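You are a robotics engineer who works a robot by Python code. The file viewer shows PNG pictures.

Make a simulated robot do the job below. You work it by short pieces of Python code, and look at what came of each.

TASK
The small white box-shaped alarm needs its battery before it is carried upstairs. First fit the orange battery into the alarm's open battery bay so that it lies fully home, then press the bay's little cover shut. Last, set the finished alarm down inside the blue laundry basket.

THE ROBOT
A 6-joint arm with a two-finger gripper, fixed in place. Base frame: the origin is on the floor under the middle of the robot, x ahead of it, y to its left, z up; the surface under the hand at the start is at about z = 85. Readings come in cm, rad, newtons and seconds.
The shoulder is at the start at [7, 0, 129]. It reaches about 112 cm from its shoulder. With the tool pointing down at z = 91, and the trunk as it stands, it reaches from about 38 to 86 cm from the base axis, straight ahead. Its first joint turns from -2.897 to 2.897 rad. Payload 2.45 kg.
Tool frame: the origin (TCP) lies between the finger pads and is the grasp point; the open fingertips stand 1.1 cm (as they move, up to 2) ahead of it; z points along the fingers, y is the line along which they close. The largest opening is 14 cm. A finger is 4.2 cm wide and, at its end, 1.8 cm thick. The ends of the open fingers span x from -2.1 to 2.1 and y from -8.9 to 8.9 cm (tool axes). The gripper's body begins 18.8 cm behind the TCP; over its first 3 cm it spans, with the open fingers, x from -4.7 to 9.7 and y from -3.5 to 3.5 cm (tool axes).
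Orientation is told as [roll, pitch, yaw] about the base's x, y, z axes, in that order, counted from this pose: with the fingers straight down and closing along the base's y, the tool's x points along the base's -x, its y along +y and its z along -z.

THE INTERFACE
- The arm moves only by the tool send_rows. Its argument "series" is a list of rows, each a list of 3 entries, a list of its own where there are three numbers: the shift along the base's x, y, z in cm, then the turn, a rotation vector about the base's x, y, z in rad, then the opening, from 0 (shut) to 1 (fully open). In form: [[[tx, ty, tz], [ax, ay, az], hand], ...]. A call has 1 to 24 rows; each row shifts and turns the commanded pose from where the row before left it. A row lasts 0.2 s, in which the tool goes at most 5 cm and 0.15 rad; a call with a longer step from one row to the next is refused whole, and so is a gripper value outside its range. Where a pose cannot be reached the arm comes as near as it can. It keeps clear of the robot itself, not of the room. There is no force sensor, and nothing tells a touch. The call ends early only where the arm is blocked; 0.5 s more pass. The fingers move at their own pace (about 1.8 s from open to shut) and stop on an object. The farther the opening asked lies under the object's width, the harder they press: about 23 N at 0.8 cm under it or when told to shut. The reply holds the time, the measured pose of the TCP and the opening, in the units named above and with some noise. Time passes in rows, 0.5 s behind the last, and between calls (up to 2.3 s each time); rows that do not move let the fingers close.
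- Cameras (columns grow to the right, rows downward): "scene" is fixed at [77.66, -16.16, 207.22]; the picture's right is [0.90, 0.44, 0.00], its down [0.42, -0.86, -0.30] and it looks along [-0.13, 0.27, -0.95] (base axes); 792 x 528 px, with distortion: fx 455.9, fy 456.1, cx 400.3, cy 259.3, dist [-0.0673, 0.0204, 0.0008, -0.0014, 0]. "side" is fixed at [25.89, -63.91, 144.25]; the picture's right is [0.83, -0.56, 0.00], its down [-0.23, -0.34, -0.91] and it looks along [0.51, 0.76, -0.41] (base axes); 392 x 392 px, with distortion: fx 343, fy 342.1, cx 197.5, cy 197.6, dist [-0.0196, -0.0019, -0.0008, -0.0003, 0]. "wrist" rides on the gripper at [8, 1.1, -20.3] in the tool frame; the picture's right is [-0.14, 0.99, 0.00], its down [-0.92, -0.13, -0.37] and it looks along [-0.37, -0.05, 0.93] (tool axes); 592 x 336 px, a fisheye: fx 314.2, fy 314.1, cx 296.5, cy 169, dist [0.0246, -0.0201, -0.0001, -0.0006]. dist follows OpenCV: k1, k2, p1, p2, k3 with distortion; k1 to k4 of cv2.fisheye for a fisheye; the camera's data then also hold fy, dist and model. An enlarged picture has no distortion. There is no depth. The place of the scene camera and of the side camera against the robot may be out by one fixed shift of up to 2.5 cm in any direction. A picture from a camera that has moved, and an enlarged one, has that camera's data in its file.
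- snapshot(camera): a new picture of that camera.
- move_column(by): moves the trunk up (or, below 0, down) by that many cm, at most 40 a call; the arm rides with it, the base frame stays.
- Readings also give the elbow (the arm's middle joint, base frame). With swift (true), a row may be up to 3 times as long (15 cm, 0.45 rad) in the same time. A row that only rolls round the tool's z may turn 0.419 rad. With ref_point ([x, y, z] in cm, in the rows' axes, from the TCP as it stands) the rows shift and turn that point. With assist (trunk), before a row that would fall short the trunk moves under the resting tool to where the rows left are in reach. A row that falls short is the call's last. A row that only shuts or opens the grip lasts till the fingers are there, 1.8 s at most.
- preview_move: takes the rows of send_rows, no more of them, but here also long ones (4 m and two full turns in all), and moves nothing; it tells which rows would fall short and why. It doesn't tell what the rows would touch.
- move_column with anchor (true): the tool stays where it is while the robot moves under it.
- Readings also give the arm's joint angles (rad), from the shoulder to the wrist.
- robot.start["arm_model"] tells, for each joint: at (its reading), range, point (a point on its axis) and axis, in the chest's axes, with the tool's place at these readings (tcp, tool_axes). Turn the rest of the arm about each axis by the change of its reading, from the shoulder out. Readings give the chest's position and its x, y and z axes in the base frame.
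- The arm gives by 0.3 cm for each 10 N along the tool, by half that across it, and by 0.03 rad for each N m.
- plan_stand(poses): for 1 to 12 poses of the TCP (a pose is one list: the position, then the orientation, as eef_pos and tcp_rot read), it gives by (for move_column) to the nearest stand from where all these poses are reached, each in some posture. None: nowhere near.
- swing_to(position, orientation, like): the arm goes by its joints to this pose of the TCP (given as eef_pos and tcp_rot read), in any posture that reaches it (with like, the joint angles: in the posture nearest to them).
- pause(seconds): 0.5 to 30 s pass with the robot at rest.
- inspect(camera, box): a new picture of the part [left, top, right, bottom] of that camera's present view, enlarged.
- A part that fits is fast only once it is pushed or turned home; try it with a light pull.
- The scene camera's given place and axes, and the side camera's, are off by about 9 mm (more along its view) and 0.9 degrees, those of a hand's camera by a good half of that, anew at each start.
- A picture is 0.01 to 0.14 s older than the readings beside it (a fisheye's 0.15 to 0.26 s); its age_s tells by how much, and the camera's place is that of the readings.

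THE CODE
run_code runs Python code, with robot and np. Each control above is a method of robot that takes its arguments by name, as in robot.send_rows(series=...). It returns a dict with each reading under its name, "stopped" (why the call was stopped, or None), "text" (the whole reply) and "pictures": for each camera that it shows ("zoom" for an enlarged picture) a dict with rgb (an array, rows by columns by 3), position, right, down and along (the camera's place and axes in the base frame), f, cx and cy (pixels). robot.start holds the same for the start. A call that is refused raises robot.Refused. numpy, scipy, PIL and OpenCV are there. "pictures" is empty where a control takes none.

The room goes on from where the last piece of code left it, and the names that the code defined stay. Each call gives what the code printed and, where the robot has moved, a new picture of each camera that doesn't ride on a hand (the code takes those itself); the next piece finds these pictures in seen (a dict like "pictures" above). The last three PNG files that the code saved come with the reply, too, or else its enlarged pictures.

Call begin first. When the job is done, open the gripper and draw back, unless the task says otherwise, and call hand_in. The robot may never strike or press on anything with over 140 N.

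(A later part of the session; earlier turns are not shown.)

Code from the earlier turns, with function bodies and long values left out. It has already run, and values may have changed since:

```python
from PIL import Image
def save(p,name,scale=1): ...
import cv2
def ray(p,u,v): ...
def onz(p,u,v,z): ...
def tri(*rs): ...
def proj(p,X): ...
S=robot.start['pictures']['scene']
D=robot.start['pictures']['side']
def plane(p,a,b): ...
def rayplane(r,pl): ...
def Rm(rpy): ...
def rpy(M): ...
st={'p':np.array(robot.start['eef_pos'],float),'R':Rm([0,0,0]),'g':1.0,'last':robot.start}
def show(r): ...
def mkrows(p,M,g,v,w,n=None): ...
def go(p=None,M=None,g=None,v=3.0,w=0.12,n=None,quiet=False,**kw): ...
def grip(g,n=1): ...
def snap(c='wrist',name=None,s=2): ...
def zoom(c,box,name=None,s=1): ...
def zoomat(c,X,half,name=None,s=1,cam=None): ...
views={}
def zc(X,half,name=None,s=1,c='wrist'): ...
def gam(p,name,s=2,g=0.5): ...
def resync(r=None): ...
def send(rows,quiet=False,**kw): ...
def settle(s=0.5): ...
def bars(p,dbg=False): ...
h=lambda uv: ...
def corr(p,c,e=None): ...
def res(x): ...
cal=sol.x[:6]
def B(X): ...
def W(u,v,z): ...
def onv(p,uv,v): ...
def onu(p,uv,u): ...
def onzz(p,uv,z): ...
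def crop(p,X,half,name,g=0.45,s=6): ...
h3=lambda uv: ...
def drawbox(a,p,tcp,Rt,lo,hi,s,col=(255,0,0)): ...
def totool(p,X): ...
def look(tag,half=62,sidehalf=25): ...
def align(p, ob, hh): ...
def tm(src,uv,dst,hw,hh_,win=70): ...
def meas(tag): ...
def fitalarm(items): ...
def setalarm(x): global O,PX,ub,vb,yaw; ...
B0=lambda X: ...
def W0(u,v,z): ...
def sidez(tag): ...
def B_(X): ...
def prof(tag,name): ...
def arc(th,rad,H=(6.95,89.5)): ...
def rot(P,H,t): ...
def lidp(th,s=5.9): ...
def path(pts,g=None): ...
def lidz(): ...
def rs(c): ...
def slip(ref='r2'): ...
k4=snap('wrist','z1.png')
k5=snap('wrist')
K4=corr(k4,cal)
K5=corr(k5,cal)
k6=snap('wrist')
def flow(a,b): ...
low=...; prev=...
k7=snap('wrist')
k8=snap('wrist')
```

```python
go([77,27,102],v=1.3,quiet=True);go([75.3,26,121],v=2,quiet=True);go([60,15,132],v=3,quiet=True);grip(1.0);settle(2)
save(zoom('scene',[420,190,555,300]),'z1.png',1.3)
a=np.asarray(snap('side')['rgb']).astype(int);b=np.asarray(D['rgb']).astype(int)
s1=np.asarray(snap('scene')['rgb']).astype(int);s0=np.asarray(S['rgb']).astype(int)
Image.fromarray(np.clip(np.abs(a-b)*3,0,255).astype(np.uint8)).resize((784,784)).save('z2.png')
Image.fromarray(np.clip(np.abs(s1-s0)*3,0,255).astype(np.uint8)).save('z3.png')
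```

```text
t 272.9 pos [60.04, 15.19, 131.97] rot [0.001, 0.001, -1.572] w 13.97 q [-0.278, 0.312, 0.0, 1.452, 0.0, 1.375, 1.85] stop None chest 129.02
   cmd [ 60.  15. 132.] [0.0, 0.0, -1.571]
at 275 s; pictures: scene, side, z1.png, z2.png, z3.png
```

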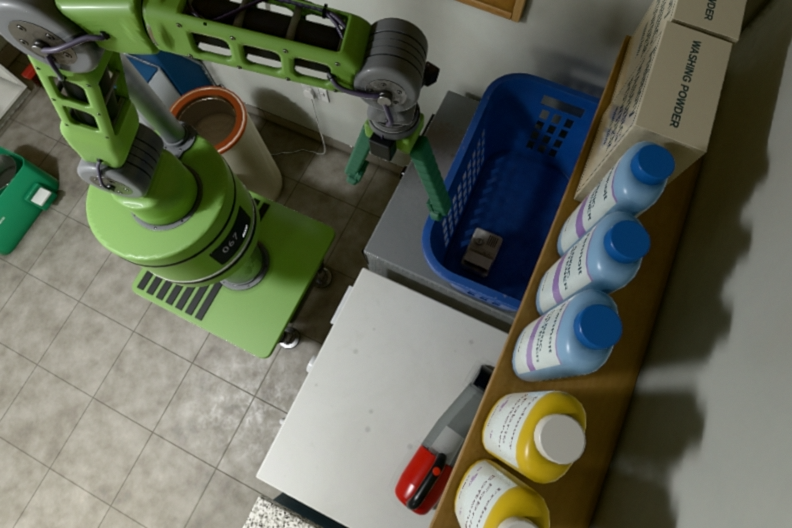

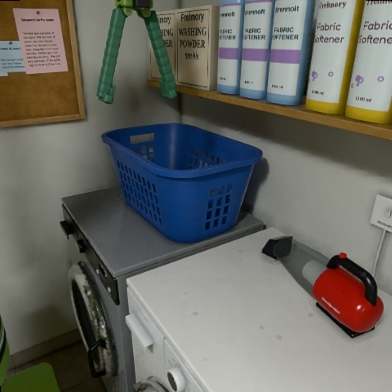

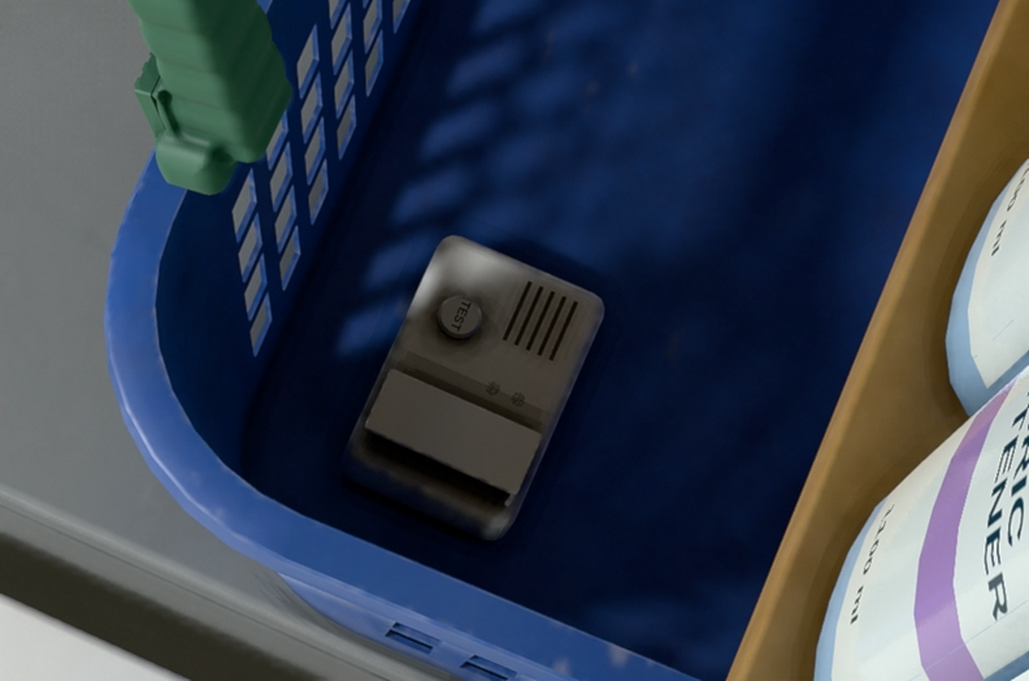

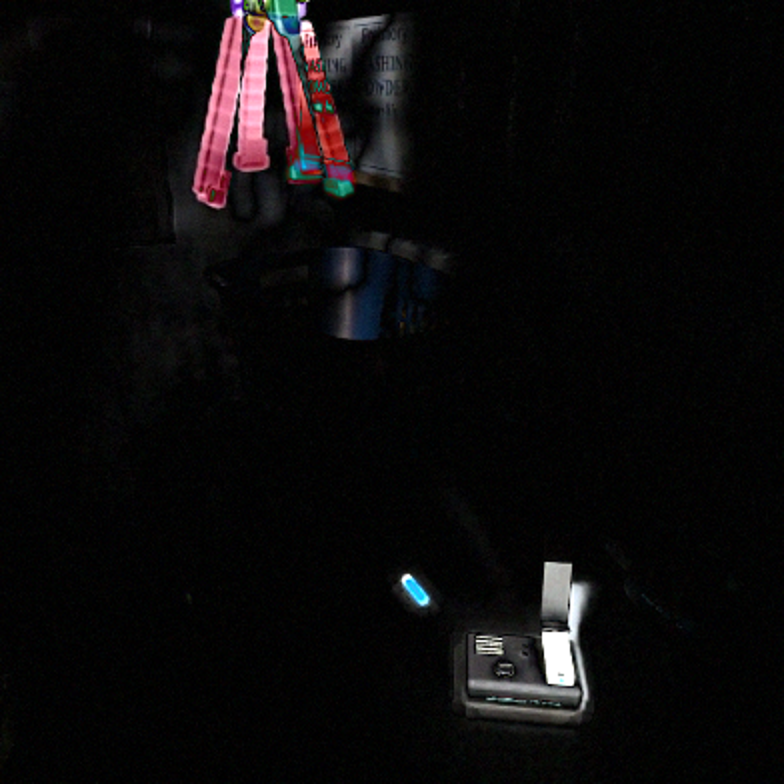

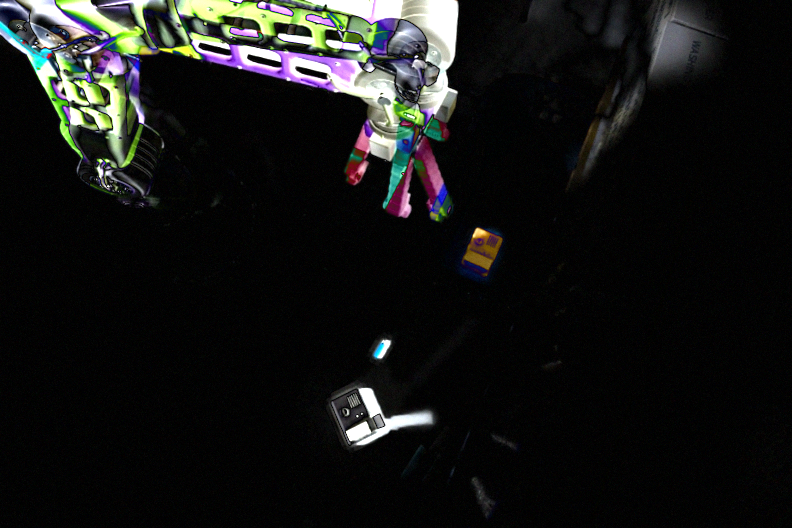

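Request:
hand_in()

```text
Handed in.
```

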